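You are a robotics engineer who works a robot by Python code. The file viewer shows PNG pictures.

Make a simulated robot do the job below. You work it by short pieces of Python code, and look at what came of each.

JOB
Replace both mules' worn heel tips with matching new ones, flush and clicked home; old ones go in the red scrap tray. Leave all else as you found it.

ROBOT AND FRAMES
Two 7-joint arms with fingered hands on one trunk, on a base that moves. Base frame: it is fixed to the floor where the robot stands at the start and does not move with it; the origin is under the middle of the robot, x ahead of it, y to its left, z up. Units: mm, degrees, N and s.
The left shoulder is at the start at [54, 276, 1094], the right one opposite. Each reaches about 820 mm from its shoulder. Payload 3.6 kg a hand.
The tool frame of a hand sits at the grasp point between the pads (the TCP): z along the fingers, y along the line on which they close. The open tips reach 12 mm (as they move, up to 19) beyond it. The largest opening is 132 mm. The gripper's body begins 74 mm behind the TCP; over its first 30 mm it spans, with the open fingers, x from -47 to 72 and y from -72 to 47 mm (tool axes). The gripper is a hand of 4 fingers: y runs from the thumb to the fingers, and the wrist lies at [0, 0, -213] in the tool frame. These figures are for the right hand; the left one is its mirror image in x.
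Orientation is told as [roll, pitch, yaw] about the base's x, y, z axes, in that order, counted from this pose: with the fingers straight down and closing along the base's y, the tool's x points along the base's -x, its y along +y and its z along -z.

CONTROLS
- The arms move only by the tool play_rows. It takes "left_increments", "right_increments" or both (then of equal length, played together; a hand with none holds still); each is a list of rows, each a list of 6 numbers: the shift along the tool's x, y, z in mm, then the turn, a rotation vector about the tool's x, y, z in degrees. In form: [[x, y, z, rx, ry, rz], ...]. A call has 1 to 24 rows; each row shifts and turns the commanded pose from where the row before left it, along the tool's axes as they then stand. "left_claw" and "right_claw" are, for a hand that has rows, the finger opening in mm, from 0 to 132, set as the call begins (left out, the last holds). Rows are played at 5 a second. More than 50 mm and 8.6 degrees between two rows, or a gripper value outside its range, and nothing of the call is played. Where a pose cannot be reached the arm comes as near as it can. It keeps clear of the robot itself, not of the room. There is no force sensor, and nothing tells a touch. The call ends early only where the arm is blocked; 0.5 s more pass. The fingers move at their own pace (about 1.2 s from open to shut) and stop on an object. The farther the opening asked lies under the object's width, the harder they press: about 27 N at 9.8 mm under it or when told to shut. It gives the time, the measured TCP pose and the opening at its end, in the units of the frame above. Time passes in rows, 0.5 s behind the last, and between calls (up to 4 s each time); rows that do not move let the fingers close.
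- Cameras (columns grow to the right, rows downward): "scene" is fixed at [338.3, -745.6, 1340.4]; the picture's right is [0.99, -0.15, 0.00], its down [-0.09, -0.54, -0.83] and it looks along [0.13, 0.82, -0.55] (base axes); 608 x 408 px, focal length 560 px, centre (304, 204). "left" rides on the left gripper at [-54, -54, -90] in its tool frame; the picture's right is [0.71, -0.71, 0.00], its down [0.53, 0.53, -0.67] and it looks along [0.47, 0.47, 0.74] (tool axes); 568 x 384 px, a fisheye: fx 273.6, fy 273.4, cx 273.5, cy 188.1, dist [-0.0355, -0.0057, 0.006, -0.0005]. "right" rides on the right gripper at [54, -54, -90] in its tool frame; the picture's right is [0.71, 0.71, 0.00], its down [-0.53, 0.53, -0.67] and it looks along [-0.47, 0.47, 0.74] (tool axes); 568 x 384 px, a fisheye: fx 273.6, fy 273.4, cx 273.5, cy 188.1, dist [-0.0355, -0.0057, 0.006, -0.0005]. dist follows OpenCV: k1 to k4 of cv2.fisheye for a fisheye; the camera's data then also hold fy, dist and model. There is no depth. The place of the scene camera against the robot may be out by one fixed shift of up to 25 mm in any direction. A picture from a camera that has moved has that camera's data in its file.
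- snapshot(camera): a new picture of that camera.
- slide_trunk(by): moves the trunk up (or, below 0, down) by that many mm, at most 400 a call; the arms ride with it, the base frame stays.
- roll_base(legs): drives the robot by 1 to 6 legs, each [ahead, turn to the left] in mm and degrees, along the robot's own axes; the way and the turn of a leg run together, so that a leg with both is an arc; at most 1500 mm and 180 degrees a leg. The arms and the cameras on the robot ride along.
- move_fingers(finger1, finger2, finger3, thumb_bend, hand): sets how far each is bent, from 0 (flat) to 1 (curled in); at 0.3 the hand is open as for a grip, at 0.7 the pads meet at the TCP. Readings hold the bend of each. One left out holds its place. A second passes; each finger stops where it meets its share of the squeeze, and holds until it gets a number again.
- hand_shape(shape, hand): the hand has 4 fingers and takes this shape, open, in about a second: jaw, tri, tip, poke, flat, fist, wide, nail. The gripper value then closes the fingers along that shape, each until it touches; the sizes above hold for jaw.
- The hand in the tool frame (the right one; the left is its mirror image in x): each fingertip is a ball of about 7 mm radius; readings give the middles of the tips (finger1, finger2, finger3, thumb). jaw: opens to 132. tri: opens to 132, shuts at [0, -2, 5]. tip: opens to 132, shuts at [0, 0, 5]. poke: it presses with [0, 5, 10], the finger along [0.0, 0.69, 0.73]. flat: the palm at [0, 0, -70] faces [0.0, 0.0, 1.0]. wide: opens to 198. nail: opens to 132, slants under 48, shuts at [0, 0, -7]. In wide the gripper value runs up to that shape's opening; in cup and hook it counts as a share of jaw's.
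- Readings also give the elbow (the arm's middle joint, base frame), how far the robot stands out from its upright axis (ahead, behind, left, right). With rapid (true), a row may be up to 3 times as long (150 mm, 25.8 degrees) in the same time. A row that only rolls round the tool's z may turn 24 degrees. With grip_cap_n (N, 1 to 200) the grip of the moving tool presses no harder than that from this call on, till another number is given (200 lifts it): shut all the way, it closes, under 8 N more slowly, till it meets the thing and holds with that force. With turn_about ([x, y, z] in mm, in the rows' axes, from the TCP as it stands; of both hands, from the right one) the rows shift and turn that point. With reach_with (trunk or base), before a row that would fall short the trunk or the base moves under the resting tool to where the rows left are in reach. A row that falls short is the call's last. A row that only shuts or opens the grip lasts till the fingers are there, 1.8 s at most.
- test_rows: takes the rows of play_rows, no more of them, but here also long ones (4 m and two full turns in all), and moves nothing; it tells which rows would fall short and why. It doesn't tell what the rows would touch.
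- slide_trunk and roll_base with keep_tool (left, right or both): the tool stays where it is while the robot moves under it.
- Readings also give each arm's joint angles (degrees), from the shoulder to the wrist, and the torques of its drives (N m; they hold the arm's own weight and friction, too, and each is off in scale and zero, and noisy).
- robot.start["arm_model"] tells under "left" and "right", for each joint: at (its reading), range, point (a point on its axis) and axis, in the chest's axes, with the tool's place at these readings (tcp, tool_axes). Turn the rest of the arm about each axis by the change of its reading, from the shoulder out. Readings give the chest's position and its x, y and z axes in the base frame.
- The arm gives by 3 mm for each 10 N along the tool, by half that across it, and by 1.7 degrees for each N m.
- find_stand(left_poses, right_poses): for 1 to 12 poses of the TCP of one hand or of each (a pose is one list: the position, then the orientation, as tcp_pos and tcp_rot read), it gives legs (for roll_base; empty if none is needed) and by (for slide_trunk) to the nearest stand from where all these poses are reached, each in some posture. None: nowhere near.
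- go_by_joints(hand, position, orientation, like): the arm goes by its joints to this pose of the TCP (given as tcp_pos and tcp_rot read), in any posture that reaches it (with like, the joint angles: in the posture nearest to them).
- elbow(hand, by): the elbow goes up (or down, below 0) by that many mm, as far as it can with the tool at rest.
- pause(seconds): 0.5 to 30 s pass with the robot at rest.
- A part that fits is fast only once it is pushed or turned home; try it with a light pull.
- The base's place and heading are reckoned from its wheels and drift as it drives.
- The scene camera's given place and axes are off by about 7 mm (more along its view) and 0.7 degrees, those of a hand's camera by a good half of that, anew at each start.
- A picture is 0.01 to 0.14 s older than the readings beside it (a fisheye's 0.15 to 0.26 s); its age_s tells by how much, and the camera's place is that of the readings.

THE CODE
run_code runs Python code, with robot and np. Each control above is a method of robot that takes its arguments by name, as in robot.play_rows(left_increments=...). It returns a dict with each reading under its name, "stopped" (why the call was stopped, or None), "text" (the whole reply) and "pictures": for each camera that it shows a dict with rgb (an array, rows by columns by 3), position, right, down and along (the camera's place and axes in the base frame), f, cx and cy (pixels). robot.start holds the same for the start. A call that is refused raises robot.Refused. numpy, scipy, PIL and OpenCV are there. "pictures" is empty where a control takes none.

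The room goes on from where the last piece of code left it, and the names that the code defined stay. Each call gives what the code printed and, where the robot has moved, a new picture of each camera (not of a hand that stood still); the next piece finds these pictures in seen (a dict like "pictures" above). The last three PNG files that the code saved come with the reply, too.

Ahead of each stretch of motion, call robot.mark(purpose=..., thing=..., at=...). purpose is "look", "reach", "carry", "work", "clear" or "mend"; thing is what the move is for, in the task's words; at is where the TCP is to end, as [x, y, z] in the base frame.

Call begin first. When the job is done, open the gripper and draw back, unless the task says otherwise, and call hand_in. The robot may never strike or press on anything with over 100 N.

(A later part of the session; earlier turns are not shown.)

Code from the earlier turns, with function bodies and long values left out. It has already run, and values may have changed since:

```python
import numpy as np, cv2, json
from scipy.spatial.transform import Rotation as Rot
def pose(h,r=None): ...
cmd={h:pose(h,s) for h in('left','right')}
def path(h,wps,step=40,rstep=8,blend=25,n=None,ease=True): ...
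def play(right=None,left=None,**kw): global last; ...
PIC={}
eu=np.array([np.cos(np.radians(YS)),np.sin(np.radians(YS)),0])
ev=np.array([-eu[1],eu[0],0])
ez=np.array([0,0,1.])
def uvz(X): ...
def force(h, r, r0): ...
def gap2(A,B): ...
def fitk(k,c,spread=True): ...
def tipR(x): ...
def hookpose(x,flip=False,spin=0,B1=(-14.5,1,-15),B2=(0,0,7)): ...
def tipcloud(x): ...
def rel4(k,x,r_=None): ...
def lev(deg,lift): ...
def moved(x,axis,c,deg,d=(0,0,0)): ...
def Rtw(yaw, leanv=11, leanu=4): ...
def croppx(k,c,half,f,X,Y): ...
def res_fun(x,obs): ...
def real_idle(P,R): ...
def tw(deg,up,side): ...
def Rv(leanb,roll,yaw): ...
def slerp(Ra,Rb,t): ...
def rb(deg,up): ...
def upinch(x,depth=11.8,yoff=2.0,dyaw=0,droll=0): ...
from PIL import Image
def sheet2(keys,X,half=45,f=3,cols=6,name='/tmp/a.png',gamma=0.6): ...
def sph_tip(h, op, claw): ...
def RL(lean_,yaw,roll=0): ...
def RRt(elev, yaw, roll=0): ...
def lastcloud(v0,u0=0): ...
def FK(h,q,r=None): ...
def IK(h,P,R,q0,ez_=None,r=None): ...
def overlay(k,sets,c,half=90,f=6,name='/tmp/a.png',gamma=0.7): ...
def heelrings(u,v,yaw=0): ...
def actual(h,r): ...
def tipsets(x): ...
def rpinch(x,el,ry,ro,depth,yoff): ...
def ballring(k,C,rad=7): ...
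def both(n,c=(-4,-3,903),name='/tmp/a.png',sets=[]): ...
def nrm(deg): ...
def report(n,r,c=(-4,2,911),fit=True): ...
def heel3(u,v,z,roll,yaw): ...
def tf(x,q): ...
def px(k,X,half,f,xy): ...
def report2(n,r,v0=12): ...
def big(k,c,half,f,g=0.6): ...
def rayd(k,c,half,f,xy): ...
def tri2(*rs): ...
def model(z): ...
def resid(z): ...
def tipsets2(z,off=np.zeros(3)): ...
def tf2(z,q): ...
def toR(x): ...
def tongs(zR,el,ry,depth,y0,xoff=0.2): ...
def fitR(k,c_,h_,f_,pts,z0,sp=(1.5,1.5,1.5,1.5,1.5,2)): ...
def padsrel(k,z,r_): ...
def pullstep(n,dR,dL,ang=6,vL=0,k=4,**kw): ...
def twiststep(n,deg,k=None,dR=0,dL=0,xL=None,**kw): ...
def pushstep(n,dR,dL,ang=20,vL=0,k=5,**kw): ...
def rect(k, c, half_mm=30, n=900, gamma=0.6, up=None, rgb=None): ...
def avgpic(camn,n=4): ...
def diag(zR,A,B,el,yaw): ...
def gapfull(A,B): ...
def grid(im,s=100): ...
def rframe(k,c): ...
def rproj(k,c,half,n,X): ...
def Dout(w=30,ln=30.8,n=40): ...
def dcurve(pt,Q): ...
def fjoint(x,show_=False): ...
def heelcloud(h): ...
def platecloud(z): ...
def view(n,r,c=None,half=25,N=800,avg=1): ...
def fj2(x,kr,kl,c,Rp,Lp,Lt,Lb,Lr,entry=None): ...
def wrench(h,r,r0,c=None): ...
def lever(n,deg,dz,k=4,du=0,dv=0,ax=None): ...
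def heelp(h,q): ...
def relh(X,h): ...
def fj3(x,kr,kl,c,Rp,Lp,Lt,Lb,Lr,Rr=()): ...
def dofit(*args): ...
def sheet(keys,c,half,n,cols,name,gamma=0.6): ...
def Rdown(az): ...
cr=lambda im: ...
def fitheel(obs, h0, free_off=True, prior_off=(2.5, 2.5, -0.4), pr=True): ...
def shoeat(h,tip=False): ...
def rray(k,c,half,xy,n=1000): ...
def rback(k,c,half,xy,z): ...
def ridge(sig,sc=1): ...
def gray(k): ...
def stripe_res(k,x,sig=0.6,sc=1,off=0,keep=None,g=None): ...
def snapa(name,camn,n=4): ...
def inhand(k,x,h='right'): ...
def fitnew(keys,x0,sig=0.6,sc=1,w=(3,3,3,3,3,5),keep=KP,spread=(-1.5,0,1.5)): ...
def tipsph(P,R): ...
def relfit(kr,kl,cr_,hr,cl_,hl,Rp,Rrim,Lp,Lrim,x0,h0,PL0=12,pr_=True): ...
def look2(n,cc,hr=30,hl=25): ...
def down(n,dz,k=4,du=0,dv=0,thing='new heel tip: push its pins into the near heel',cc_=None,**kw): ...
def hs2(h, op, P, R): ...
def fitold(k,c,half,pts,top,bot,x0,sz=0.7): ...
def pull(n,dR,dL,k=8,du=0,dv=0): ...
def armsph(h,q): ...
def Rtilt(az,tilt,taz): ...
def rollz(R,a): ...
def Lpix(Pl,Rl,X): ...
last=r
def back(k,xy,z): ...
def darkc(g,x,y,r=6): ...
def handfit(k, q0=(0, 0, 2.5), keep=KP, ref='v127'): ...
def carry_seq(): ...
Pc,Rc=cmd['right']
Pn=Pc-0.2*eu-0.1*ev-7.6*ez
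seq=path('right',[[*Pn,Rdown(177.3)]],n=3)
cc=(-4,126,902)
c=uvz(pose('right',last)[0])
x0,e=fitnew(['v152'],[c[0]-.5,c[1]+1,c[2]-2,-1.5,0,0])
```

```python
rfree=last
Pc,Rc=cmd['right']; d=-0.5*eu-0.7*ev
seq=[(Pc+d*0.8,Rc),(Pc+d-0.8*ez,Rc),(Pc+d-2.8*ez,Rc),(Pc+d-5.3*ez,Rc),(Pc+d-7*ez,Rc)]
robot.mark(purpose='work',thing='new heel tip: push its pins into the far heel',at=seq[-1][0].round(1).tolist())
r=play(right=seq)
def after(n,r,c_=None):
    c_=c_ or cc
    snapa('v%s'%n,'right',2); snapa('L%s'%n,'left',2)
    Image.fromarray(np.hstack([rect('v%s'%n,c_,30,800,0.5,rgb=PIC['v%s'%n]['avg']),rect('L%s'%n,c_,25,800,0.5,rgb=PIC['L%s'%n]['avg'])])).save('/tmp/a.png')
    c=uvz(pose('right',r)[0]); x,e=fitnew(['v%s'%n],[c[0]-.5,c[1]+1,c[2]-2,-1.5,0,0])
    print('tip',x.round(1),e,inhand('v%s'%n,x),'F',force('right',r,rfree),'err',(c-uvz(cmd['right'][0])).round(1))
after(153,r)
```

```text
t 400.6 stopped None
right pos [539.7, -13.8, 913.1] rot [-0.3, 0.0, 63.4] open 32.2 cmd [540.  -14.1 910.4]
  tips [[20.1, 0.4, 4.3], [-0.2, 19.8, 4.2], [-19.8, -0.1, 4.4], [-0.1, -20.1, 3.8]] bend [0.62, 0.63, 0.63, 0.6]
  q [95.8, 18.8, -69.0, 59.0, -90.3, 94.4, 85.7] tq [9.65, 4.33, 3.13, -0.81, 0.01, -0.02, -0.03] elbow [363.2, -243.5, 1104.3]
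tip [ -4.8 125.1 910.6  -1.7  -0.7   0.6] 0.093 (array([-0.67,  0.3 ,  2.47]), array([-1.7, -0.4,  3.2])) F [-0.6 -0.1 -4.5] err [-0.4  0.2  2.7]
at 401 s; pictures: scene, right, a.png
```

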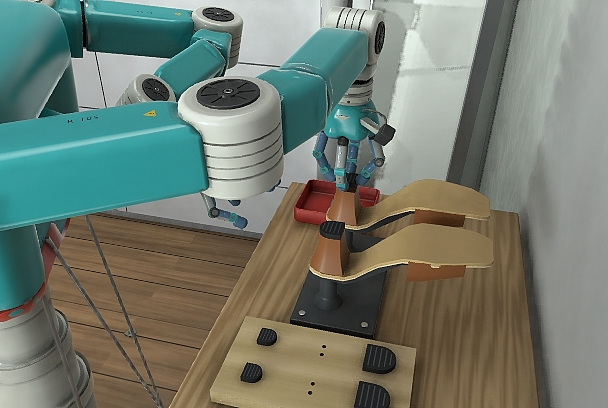

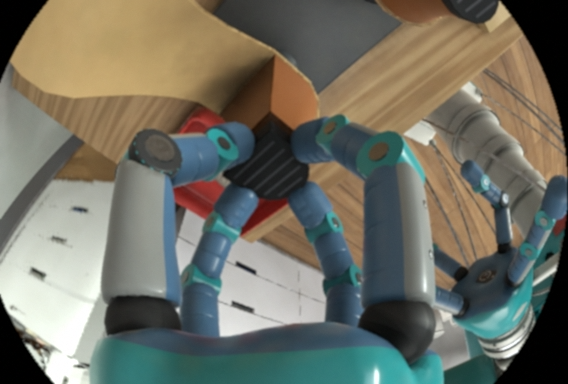

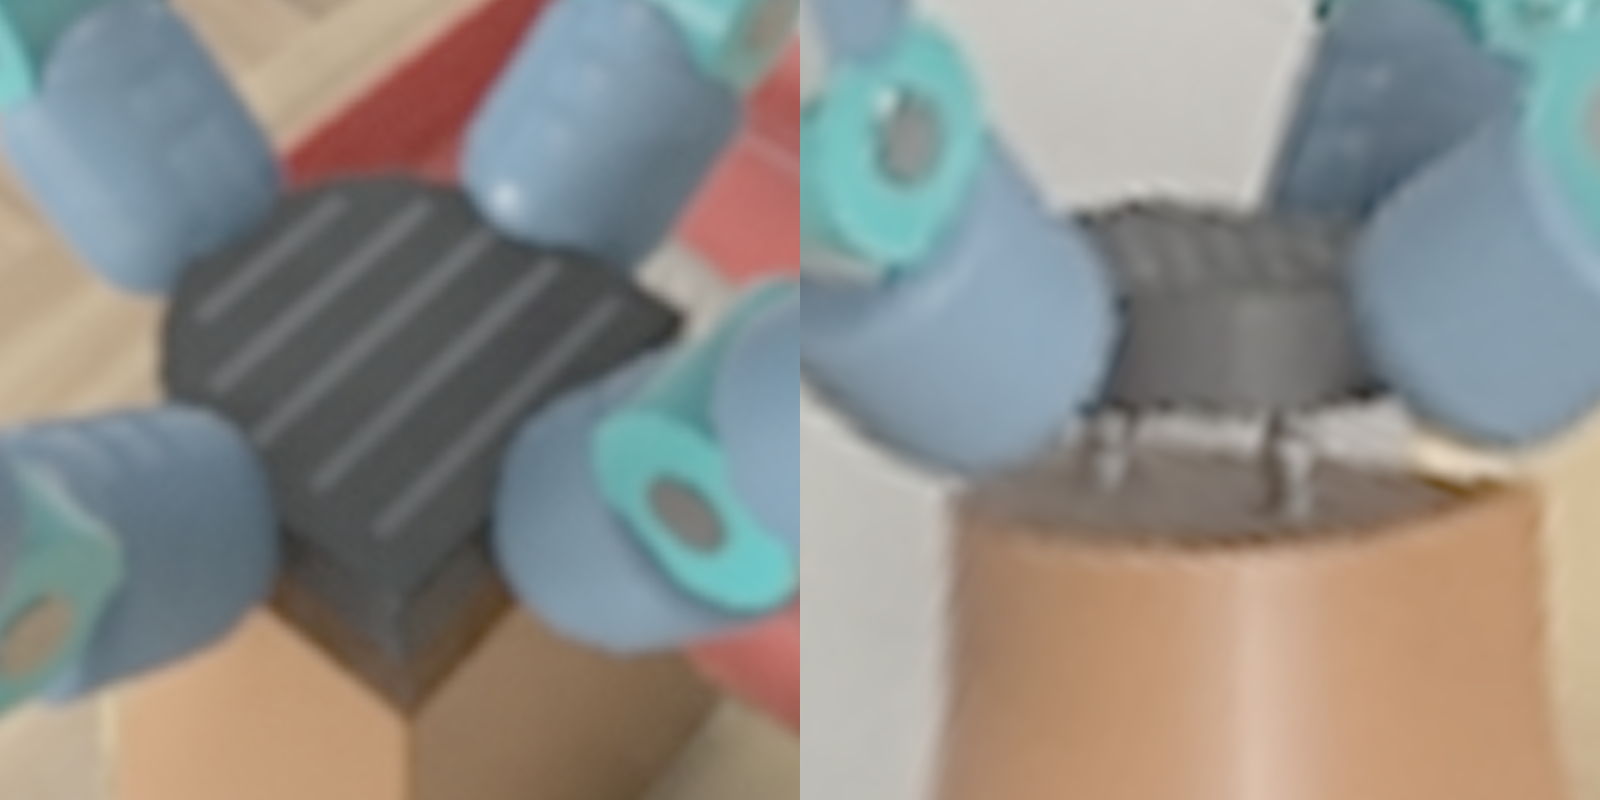

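```python
r=down(154,9,thing='new heel tip: push its pins into the far heel')
```

```text
t 401.9 stopped None
right pos [539.7, -13.1, 909.0] rot [-0.3, -0.2, 63.5] open 32.7 cmd [540.  -14.1 901.4]
  tips [[20.1, 0.4, 4.3], [-0.2, 19.8, 4.2], [-19.4, 0.5, 4.0], [-0.1, -20.1, 3.8]] bend [0.63, 0.63, 0.63, 0.6]
  q [95.5, 18.7, -69.3, 59.0, -90.6, 93.9, 85.7] tq [6.95, 2.83, 1.59, -0.39, 0.29, -0.2, -0.03] elbow [367.1, -248.4, 1101.1]
tip [ -3.9 126.  907.3  -1.8  -0.6   0.8] 0.095 (array([-1.03, -0.89,  1.74]), array([-1.9, -0.3,  3.3])) F [ -1.9   0.6 -10.6] err [-0.7  0.8  7.6]
at 402 s; pictures: scene, right, a.png
```

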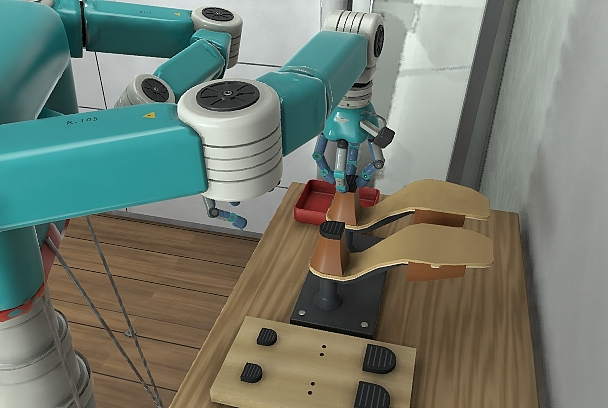

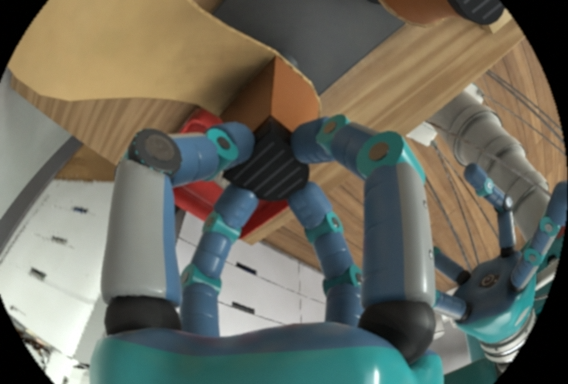

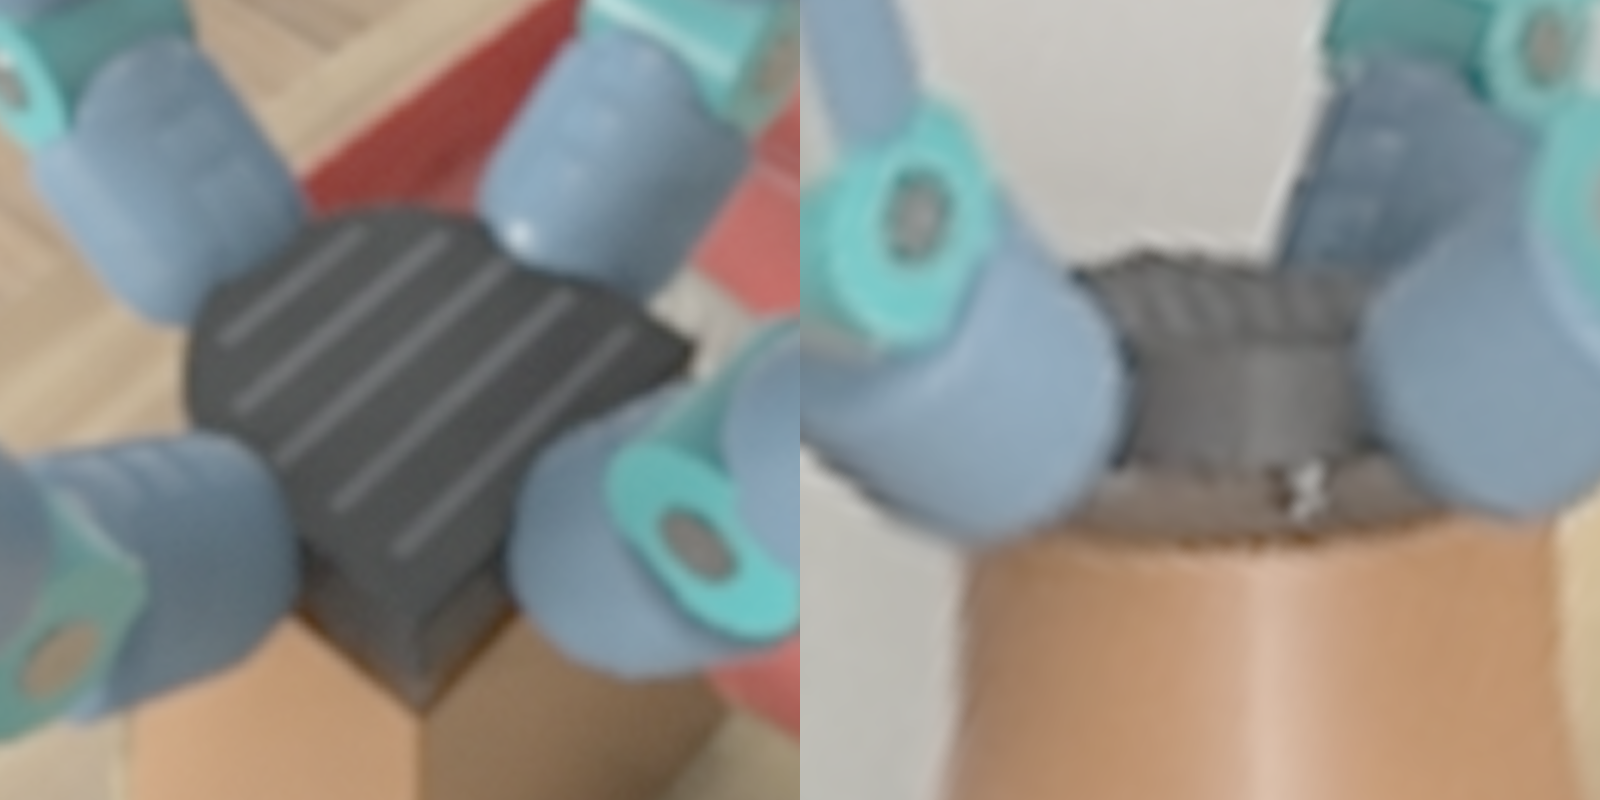

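```python
r=down(155,22,k=9,thing='new heel tip: press it home on the far heel',right_claw=15,grip_cap_n=22)
```

```text
t 404.1 stopped None
right pos [539.9, -13.5, 901.0] rot [-0.8, -0.3, 63.4] open 33.8 cmd [540.  -14.1 879.4]
  tips [[18.6, 0.5, 1.8], [-0.6, 18.4, 3.2], [-17.6, -0.7, 4.3], [-0.1, -20.1, 3.8]] bend [0.64, 0.64, 0.64, 0.6]
  q [94.9, 18.1, -69.8, 58.3, -91.2, 93.0, 85.4] tq [-1.96, -2.81, -3.63, -0.82, 0.3, -0.78, -0.01] elbow [363.2, -243.8, 1098.5]
tip [ -4.3 125.7 902.6  -1.4   0.1   0.5] 0.086 (array([-1.02, -0.19, -1.64]), array([-1.7,  0.9,  3.1])) F [ -2.2   4.  -31.6] err [-0.3  0.5 21.6]
at 404 s; pictures: scene, right, a.png
```

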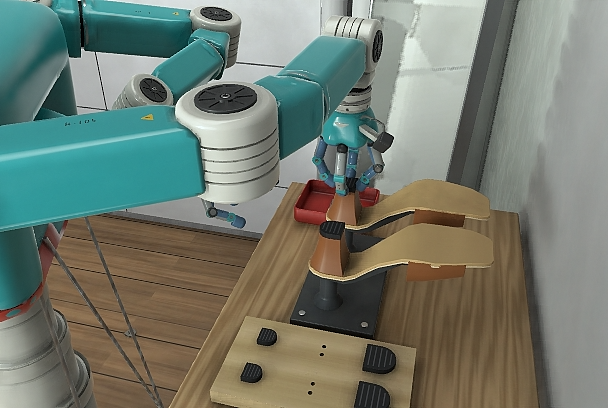

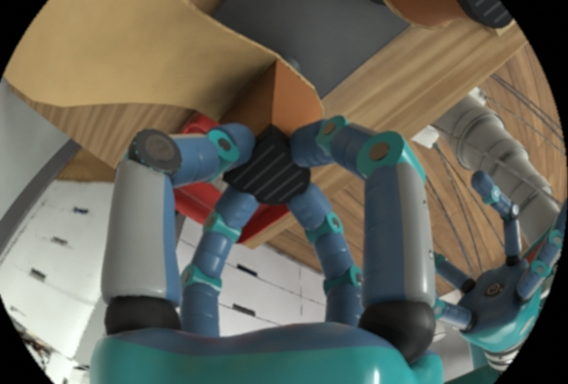

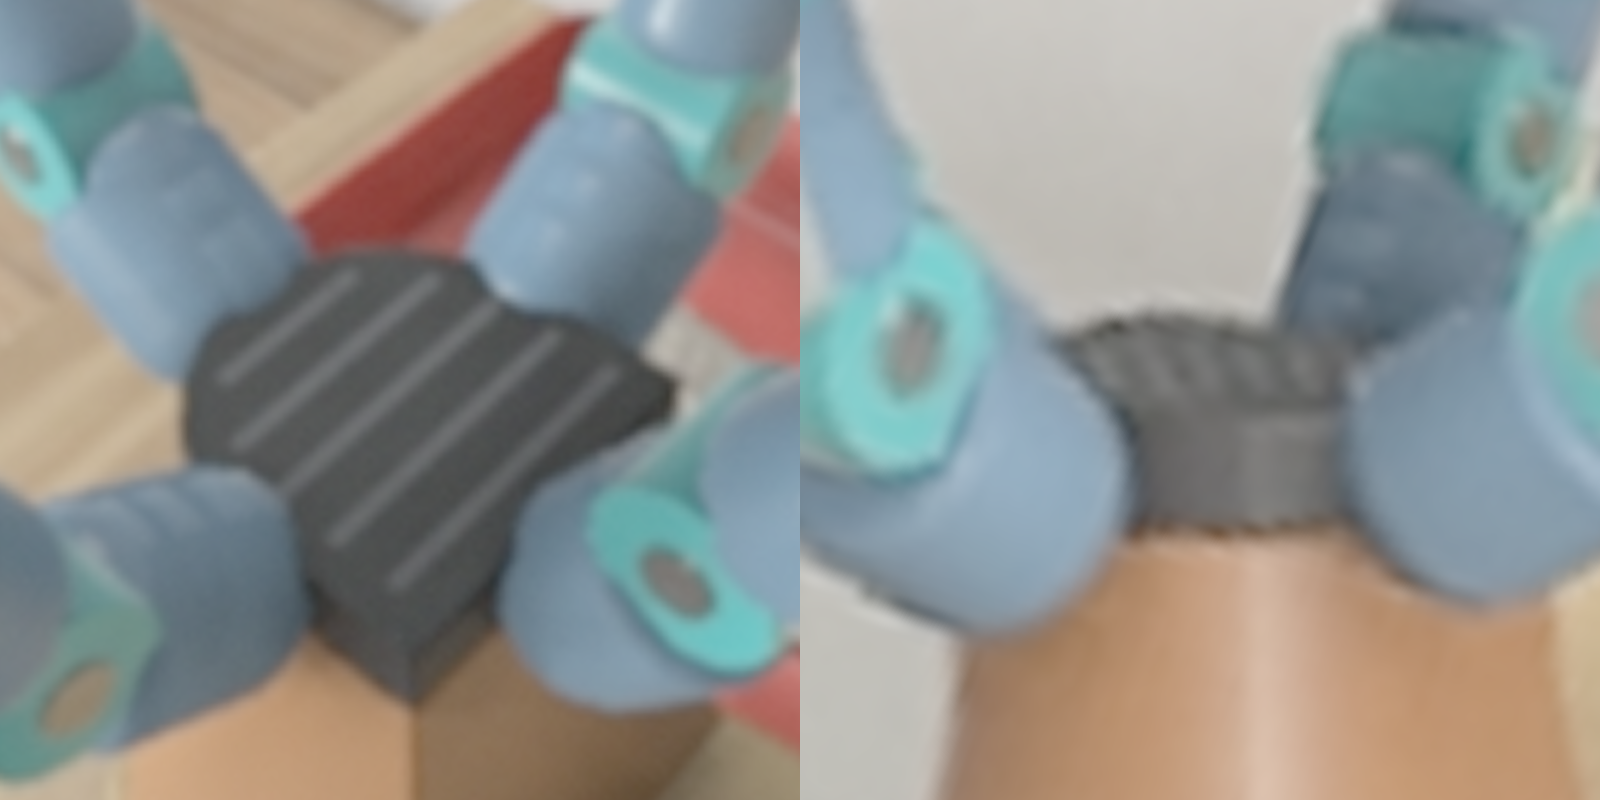

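```python
Pc,Rc=cmd['right']; z0=Pc[2]
seq=[(np.r_[Pc[:2],z],Rc) for z in (884,891,897,901,904,905.5)]
robot.mark(purpose='work',thing='new heel tip on the far heel: light pull to check it is fast',at=seq[-1][0].round(1).tolist())
r=play(right=seq); after(156,r)
```

```text
t 405.8 stopped None
right pos [540.9, -14.3, 907.0] rot [-0.1, 0.0, 63.6] open 31.8 cmd [540.  -14.1 905.5]
  tips [[19.4, -0.2, 3.9], [-0.6, 18.4, 3.2], [-17.6, -0.7, 4.3], [-0.1, -20.1, 3.8]] bend [0.63, 0.63, 0.64, 0.6]
  q [95.3, 18.6, -69.5, 59.0, -90.4, 93.8, 85.7] tq [11.68, 6.87, 4.73, -0.44, -0.1, -0.04, 0.01] elbow [366.2, -244.9, 1103.8]
tip [ -2.9 125.1 906.5  -2.4   0.7   1.3] 0.094 (array([-0.73, -0.32,  0.47]), array([-2.4,  0.8,  3.7])) F [ 0.5 -0.4  1.1] err [0.9 0.2 1.5]
at 406 s; pictures: scene, right, left, a.png
```

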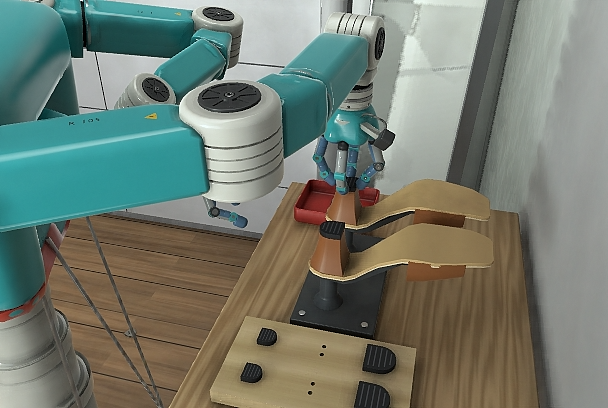

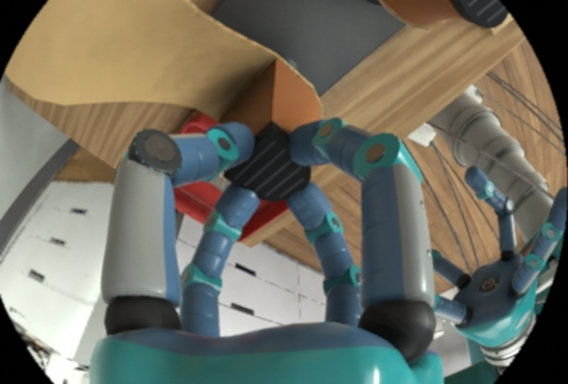

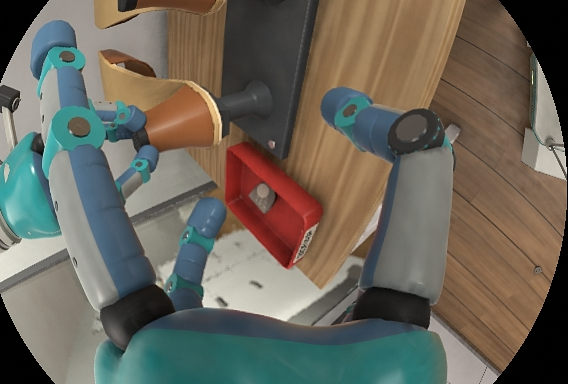

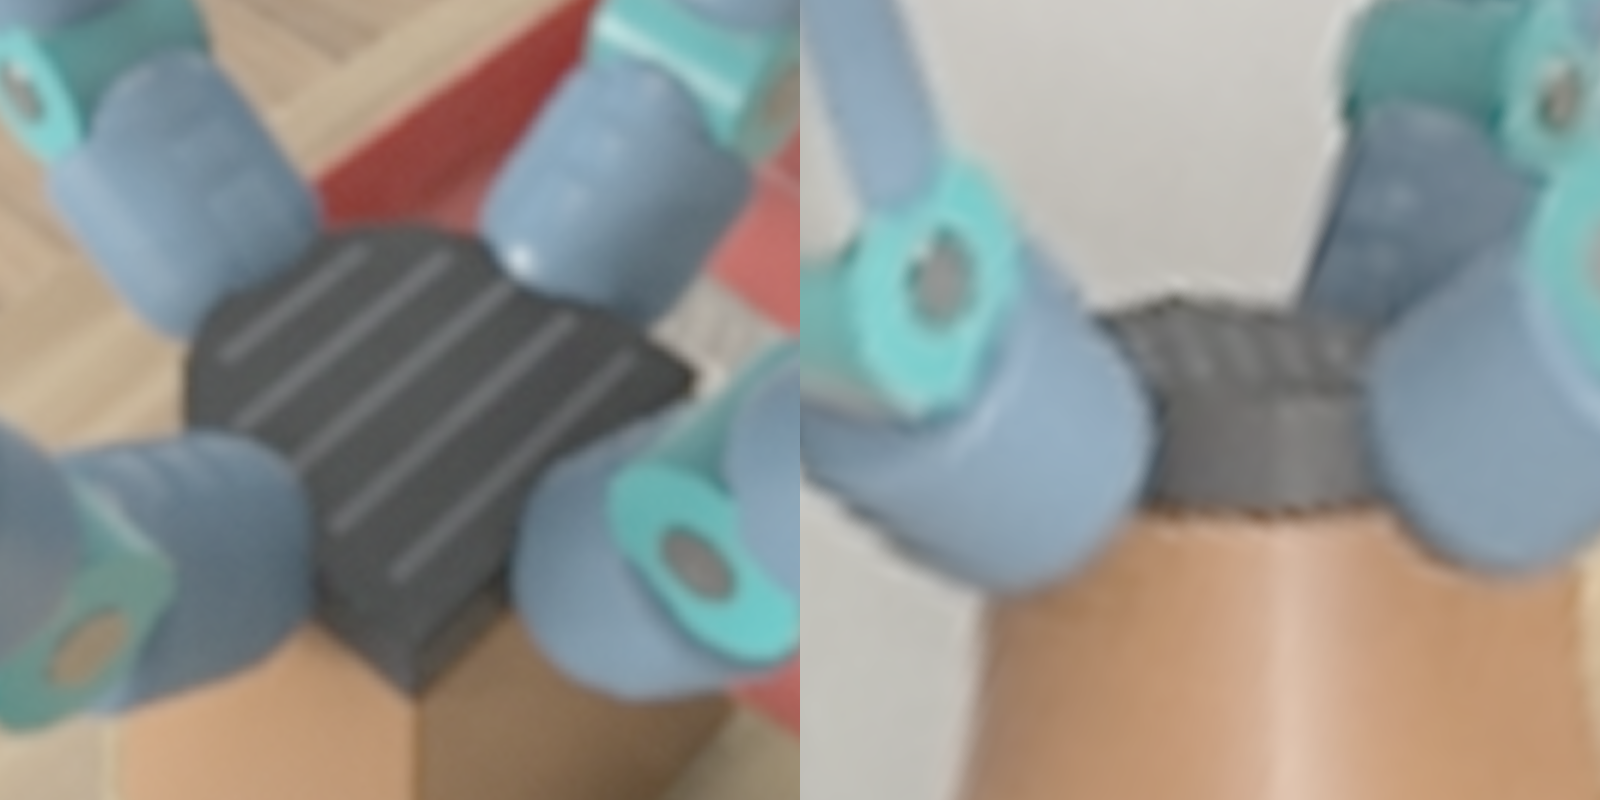

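```python
Pc,Rc=cmd['right']
at=lambda z,du=0,dv=0:(np.r_[Pc[:2],z]+du*eu+dv*ev,Rc)
robot.mark(purpose='work',thing='far mule: set its heel back on the last',at=at(899.5)[0].round(1).tolist())
r=play(right=[at(902),at(899.5)])
robot.mark(purpose='clear',thing='new heel tip on the far heel: let go',at=at(920)[0].round(1).tolist())
r=play(right=[at(899.5),at(899.5),at(900.5),at(906),at(914),at(920)],right_claw=42)
snapa('L157','left',4); snapa('v157','right',2)
Image.fromarray(np.hstack([rect('v157',cc,30,800,0.5,rgb=PIC['v157']['avg']),rect('L157',(-4,126,898),25,800,0.5,rgb=PIC['L157']['avg'])])).save('/tmp/a.png')
print(fitnew(['v157'],[-4,126,903,-1.5,0,0]))
```

```text
t 406.7 stopped None
right pos [540.5, -14.4, 903.8] rot [-0.2, 0.0, 63.6] open 32.0 cmd [540.  -14.1 899.5]
  tips [[19.4, -0.2, 3.9], [-0.6, 18.4, 3.2], [-17.6, -0.7, 4.3], [-0.1, -20.1, 3.8]] bend [0.64, 0.64, 0.64, 0.6]
  q [95.2, 18.5, -69.7, 58.7, -90.6, 93.6, 85.6] tq [9.51, 4.07, 3.06, -0.72, 0.07, -0.16, -0.02] elbow [368.2, -246.1, 1101.0]
t 408.9 stopped None
right pos [539.0, -12.8, 919.9] rot [-0.2, -0.1, 63.3] open 41.9 cmd [540.  -14.1 920. ]
  tips [[27.1, -0.4, 4.4], [-0.6, 27.1, 4.6], [-27.1, -0.7, 5.1], [-0.3, -27.9, 5.4]] bend [0.58, 0.58, 0.58, 0.57]
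  q [96.7, 18.7, -68.9, 58.4, -89.6, 95.0, 85.6] tq [11.69, 6.56, 4.42, -0.31, 0.0, -0.02, -0.01] elbow [366.2, -243.6, 1109.8]
(array([ -4.53655488, 123.86352461, 905.04466836,  -1.69311107,   0.38029507,   0.47558469]), 0.088)
at 409 s; pictures: scene, right, a.png
```

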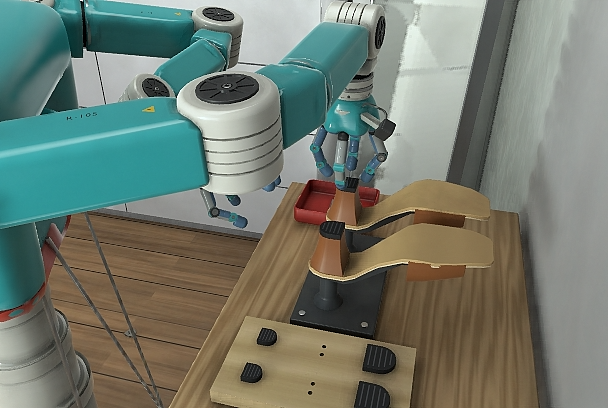

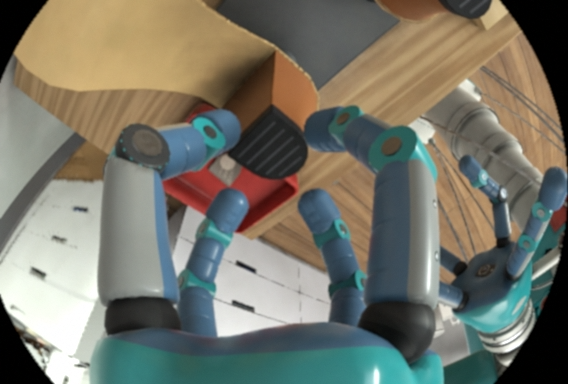

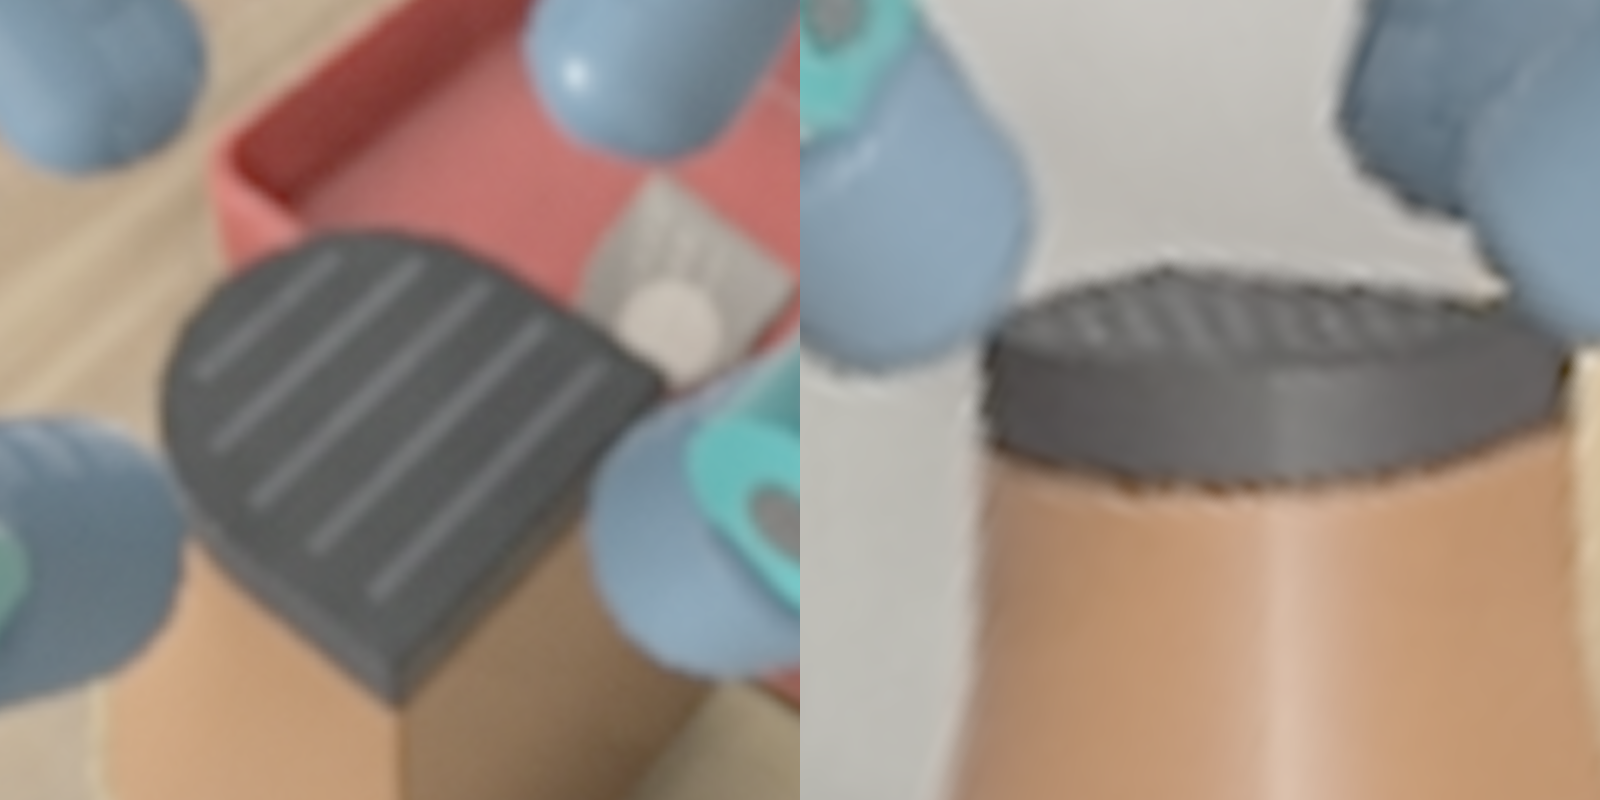

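```python
Pc,Rc=cmd['right']; rfree=last
at=lambda z,du=0,dv=0:(np.r_[Pc[:2],z]+du*eu+dv*ev,Rc)
robot.mark(purpose='work',thing='new heel tip on the far heel: press it home from above',at=at(887.5)[0].round(1).tolist())
r=play(right=[at(z,0,0.3) for z in (920,920,919,916,912,907,902,897,893,890,887.5)],right_claw=5)
snapa('L158','left',4)
Image.fromarray(rect('L158',(-4,126,898),25,800,0.5,rgb=PIC['L158']['avg'])).save('/tmp/a.png')
print(force('right',r,rfree))
```

```text
t 412.4 stopped None
right pos [539.7, -14.0, 913.7] rot [-0.8, -1.0, 63.4] open 6.6 cmd [540.1 -13.9 887.5]
  tips [[7.7, 0.1, 4.3], [0.0, 7.6, 3.7], [-8.0, -0.7, 4.5], [0.5, -7.0, 4.0]] bend [0.7, 0.7, 0.7, 0.68]
  q [95.8, 18.9, -69.3, 59.0, -90.4, 93.5, 85.7] tq [-3.63, -2.33, -5.05, -0.53, -0.14, -0.63, -0.05] elbow [368.7, -245.7, 1107.3]
[ -0.2   3.8 -35.8]
at 412 s; pictures: scene, right, left, a.png
```

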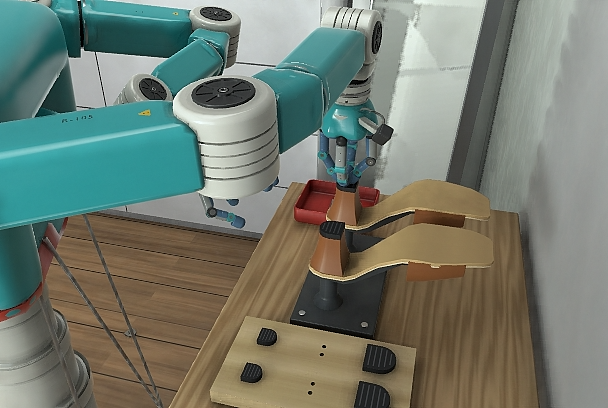

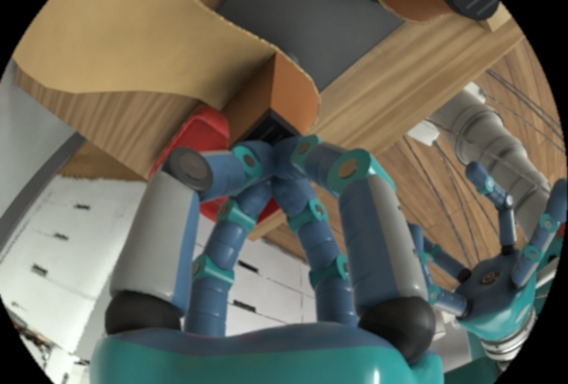

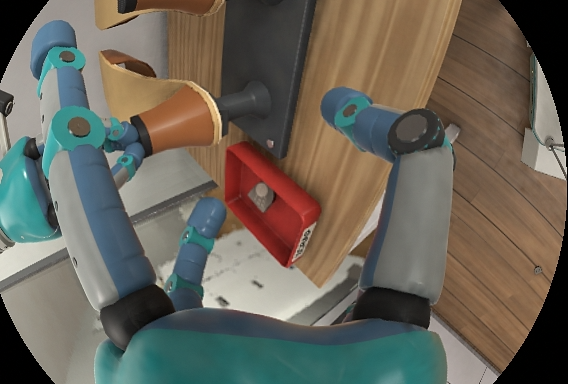

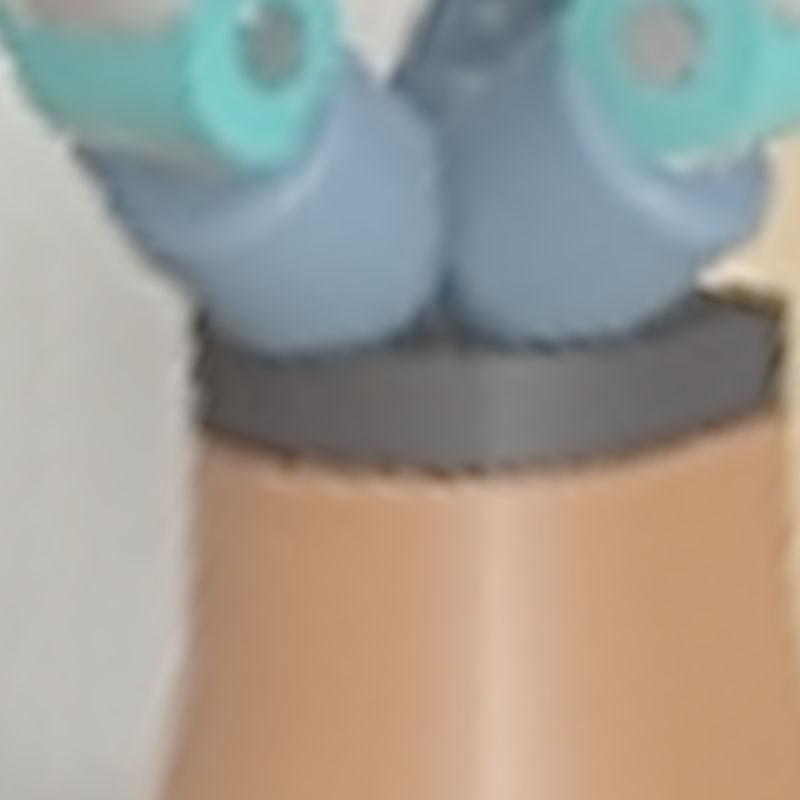

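```python
print({k:v for k,v in robot.start.items() if k not in('pictures','text','arm_model')})
print(robot.start['arm_model']['left'])
import time
t0=time.time()
for h in ('left',):
  for y in (-100,0,100,200,300,400,500):
    row=[]
    for x in (100,200,300,400,450,500,550,600,650):
        try:
            r_=robot.find_stand(**{h+'_poses':[[x,y,12,0,0,0]]})
            lg=r_.get('legs'); by=r_.get('by')
            row.append(('%5.0f'%by) if lg==[] else '    .')
        except Exception as e:
            row.append(str(e)[:20])
    print(h,y,row)
    if time.time()-t0>100: break
print(r_)
```

```text
{'stopped': None, 'clock': 0.0, 'left_tcp_pos': [416.0, 51.0, 992.5], 'left_tcp_rot': [0.0, 0.0, 0.0], 'left_opening': 131.7, 'left_shape': 'jaw', 'left_bend': [0.3, 0.3, 0.3, 0.3], 'left_fingertips': [[-72.8, -0.2, 4.7], [-0.1, 72.5, 4.8], [73.2, 0.1, 4.9], [0.6, -72.6, 5.5]], 'left_joint angles': [98.1, 35.4, -62.9, 97.4, -79.1, 100.5, -5.8], 'left_joint torques': [11.88, 3.54, 5.64, -1.08, 0.0, -0.09, -0.05], 'left_elbow': [359.6, 330.0, 1149.6], 'right_tcp_pos': [337.8, -366.3, 1099.1], 'right_tcp_rot': [0.2, 0.0, 0.0], 'right_opening': 131.8, 'right_shape': 'jaw', 'right_bend': [0.3, 0.3, 0.3, 0.3], 'right_fingertips': [[72.7, 0.6, 5.2], [0.2, 72.1, 5.0], [-71.9, -0.3, 5.2], [-0.6, -72.5, 5.0]], 'right_joint angles': [82.7, 91.0, -38.0, 114.9, -59.8, 115.2, 143.7], 'right_joint torques': [5.83, 4.99, 3.81, -2.1, -0.04, -0.06, -0.03], 'right_elbow': [166.6, -555.9, 1177.0], 'trunk travel left (down, up)': [-350.0, 326.0], 'robot x, y, heading': [1.0, 1.2, 0.1], 'stands out': [496.0, 250.0, 388.0, 622.0], 'chest position': [14.3, -0.6, 1070.9], 'chest axes': [[0.998, 0.0, -0.0634], [0.0, 1.0, 0.0], [0.0634, 0.0, 0.998]]}
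{'at': [98.1, 35.41, -62.85, 97.45, -79.08, 100.54, -5.79], 'range': [[-66.0, 170.0], [-23.0, 147.0], [-147.0, 147.0], [2.0, 144.0], [-164.0, 164.0], [-115.0, 115.0], [-172.0, 172.0]], 'point': [[19.0, 214.6, 1.4], [38.9, 275.9, 23.4], [126.9, 300.1, 44.1], [338.3, 328.9, 98.8], [374.4, 242.7, 123.4], [391.5, 51.1, 160.4], [395.0, 51.1, 105.5]], 'axis': [[0.0003, -0.9554, -0.2955], [-0.1418, -0.2925, 0.9457], [-0.9402, -0.2591, -0.2211], [0.2675, -0.1597, -0.9502], [-0.0873, 0.9781, -0.189], [0.9929, 0.1008, 0.0632], [-0.0635, 0.0001, 0.998]], 'slides': [False, False, False, False, False, False, False], 'tcp': [405.0, 51.1, -52.0], 'tool_axes': [[-0.998, 0.0001, -0.0635], [0.0001, 1.0, -0.0001], [0.0635, -0.0001, -0.998]]}
left -100 ['    .', '    .', '    .', '    .', '    .', '    .', '    .', '    .', '    .']
left 0 ['    .', '    .', '    .', '    .', '    .', '    .', '    .', '    .', '    .']
left 100 ['    .', '    .', '    .', '    .', '    .', '    .', '    .', '    .', '    .']
left 200 ['    .', '    .', '    .', '    .', '    .', '    .', '    .', '    .', '    .']
left 300 [' -300', ' -300', '    .', '    .', '    .', '    .', '    .', '    .', '    .']
left 400 ['    .', '    .', '    .', '    .', '    .', '    .', '    .', '    .', '    .']
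left 500 ['    .', '    .', '    .', '    .', '    .', '    .', '    .', '    .', '    .']
{'stopped': None, 'text': 'legs: [[0.0, 56.3], [540.8, 0.0], [0.0, -116.3]]\nby: -300.0', 'legs': [[0.0, 56.3], [540.8, 0.0], [0.0, -116.3]], 'by': -300.0, 'pictures': {}}
at 412 s; pictures: scene
```

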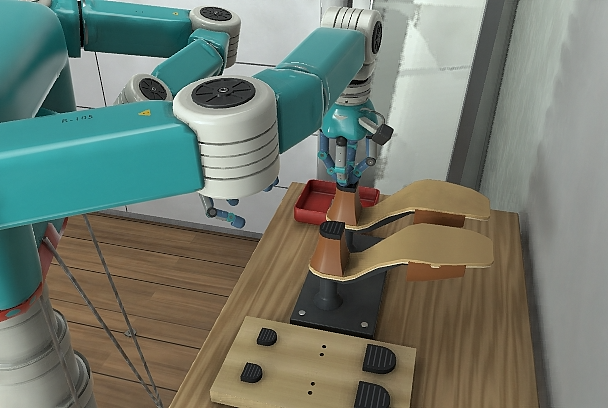

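```python
def longrow(h,P,R):
    Pc,Rc=cmd[h]
    return [[*((np.array(P,float)-Pc)@Rc),*np.degrees(Rot.from_matrix(Rc.T@R).as_rotvec())]]
R0=np.array([[-1,0,0],[0,1,0],[0,0,-1.]])
Rz=lambda a:Rot.from_euler('z',a,degrees=True).as_matrix()
for P in ([200,400,12],[300,330,12],[250,430,12],[100,520,12],[350,276,12],[20,637,12]):
    t=robot.test_rows(left_increments=longrow('left',P,R0))['text']; print(P,t[:600]); print()
for P in ([150,380,12],[200,350,12],[100,400,12],[250,300,12],[50,420,12]):
    print(P,robot.find_stand(left_poses=[[*P,0,0,0]])['text'].replace('\n',' '))
snapa('L159','left',4); snapa('v159','right',4); snapa('s159','scene',4)
Image.fromarray(np.clip(PIC['L159']['avg'],0,255).astype(np.uint8)).resize((1420,960),Image.BICUBIC).save('/tmp/a.png')
Image.fromarray(np.clip(PIC['s159']['avg'],0,255).astype(np.uint8)).resize((1520,1020),Image.BICUBIC).save('/tmp/b.png')
print([k for k in PIC if k[0]=='s'])
```

```text
[200, 400, 12] left hand would fall short: row 1 (row 1: joint 3, 5 at its end (1 is at the shoulder); short by 637.0 mm and 50.0 degrees; the last pose is in reach with the trunk moved by -300.0 mm; with reach_with the robot looks for a place from which the rows are in reach)
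left fingertips at the last pose, as now bent (base frame): [[301.0, 400.0, 25.0], [201.0, 439.0, 7.0], [107.0, 399.0, 19.0], [201.0, 359.0, 7.0]]

[300, 330, 12] left hand would fall short: row 1 (row 1: joint 3, 5 at its end (1 is at the shoulder); short by 493.0 mm and 40.0 degrees; the last pose is in reach with the trunk moved by -300.0 mm; with reach_with the robot looks for a place from which the rows are in reach)
left fingertips at the last pose, as now bent (base frame): [[401.0, 330.0, 25.0], [301.0, 370.0, 7.0], [207.0, 329.0, 20.0], [301.0, 290.0, 7.0]]

[250, 430, 12] left hand would fall short: row 1 (row 1: joint 3, 5 at its end (1 is at the shoulder); short by 666.0 mm and 52.0 degrees; the last pose is in reach with the trunk moved by -300.0 mm; with reach_with the robot looks for a place from which the rows are in reach)
left fingertips at the last pose, as now bent (base frame): [[351.0, 430.0, 25.0], [251.0, 469.0, 7.0], [157.0, 429.0, 19.0], [251.0, 389.0, 7.0]]

[100, 520, 12] left hand would fall short: row 1 (row 1: joint 3, 5 at its end (1 is at the shoulder); short by 772.0 mm and 55.0 degrees; the last pose is in reach with the trunk moved by -300.0 mm; with reach_with the robot looks for a place from which the rows are in reach)
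left fingertips at the last pose, as now bent (base frame): [[201.0, 519.0, 25.0], [101.0, 559.0, 6.0], [7.0, 519.0, 19.0], [101.0, 479.0, 6.0]]

[350, 276, 12] left hand would fall short: row 1 (row 1: the arm is stretched; short by 342.0 mm and 28.0 degrees; the last pose is in reach with the trunk moved by -300.0 mm; with reach_with the robot looks for a place from which the rows are in reach)
left fingertips at the last pose, as now bent (base frame): [[451.0, 276.0, 25.0], [351.0, 316.0, 7.0], [257.0, 275.0, 20.0], [351.0, 236.0, 7.0]]

[20, 637, 12] left hand would fall short: row 1 (row 1: the arm would meet the robot's body; short by 909.0 mm and 61.0 degrees; no clear posture reaches the last pose from here; with reach_with the robot looks for a place from which the rows are in reach)
left fingertips at the last pose, as now bent (base frame): [[120.0, 636.0, 25.0], [20.0, 676.0, 6.0], [-74.0, 636.0, 19.0], [20.0, 596.0, 6.0]]

[150, 380, 12] legs: [[0.0, -90.0], [-75.0, 0.0], [0.0, 90.0]] by: -300.0
[200, 350, 12] legs: [] by: -300.0
[100, 400, 12] legs: [[0.0, -90.0], [-75.0, 0.0], [0.0, 90.0]] by: -300.0
[250, 300, 12] legs: [[75.0, 0.0]] by: -300.0
[50, 420, 12] legs: [[0.0, -45.0], [-106.1, 0.0], [0.0, 45.0]] by: -300.0
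['s200', 's118', 's120', 's122', 's125', 's159']
at 412 s; pictures: scene, a.png, b.png
```

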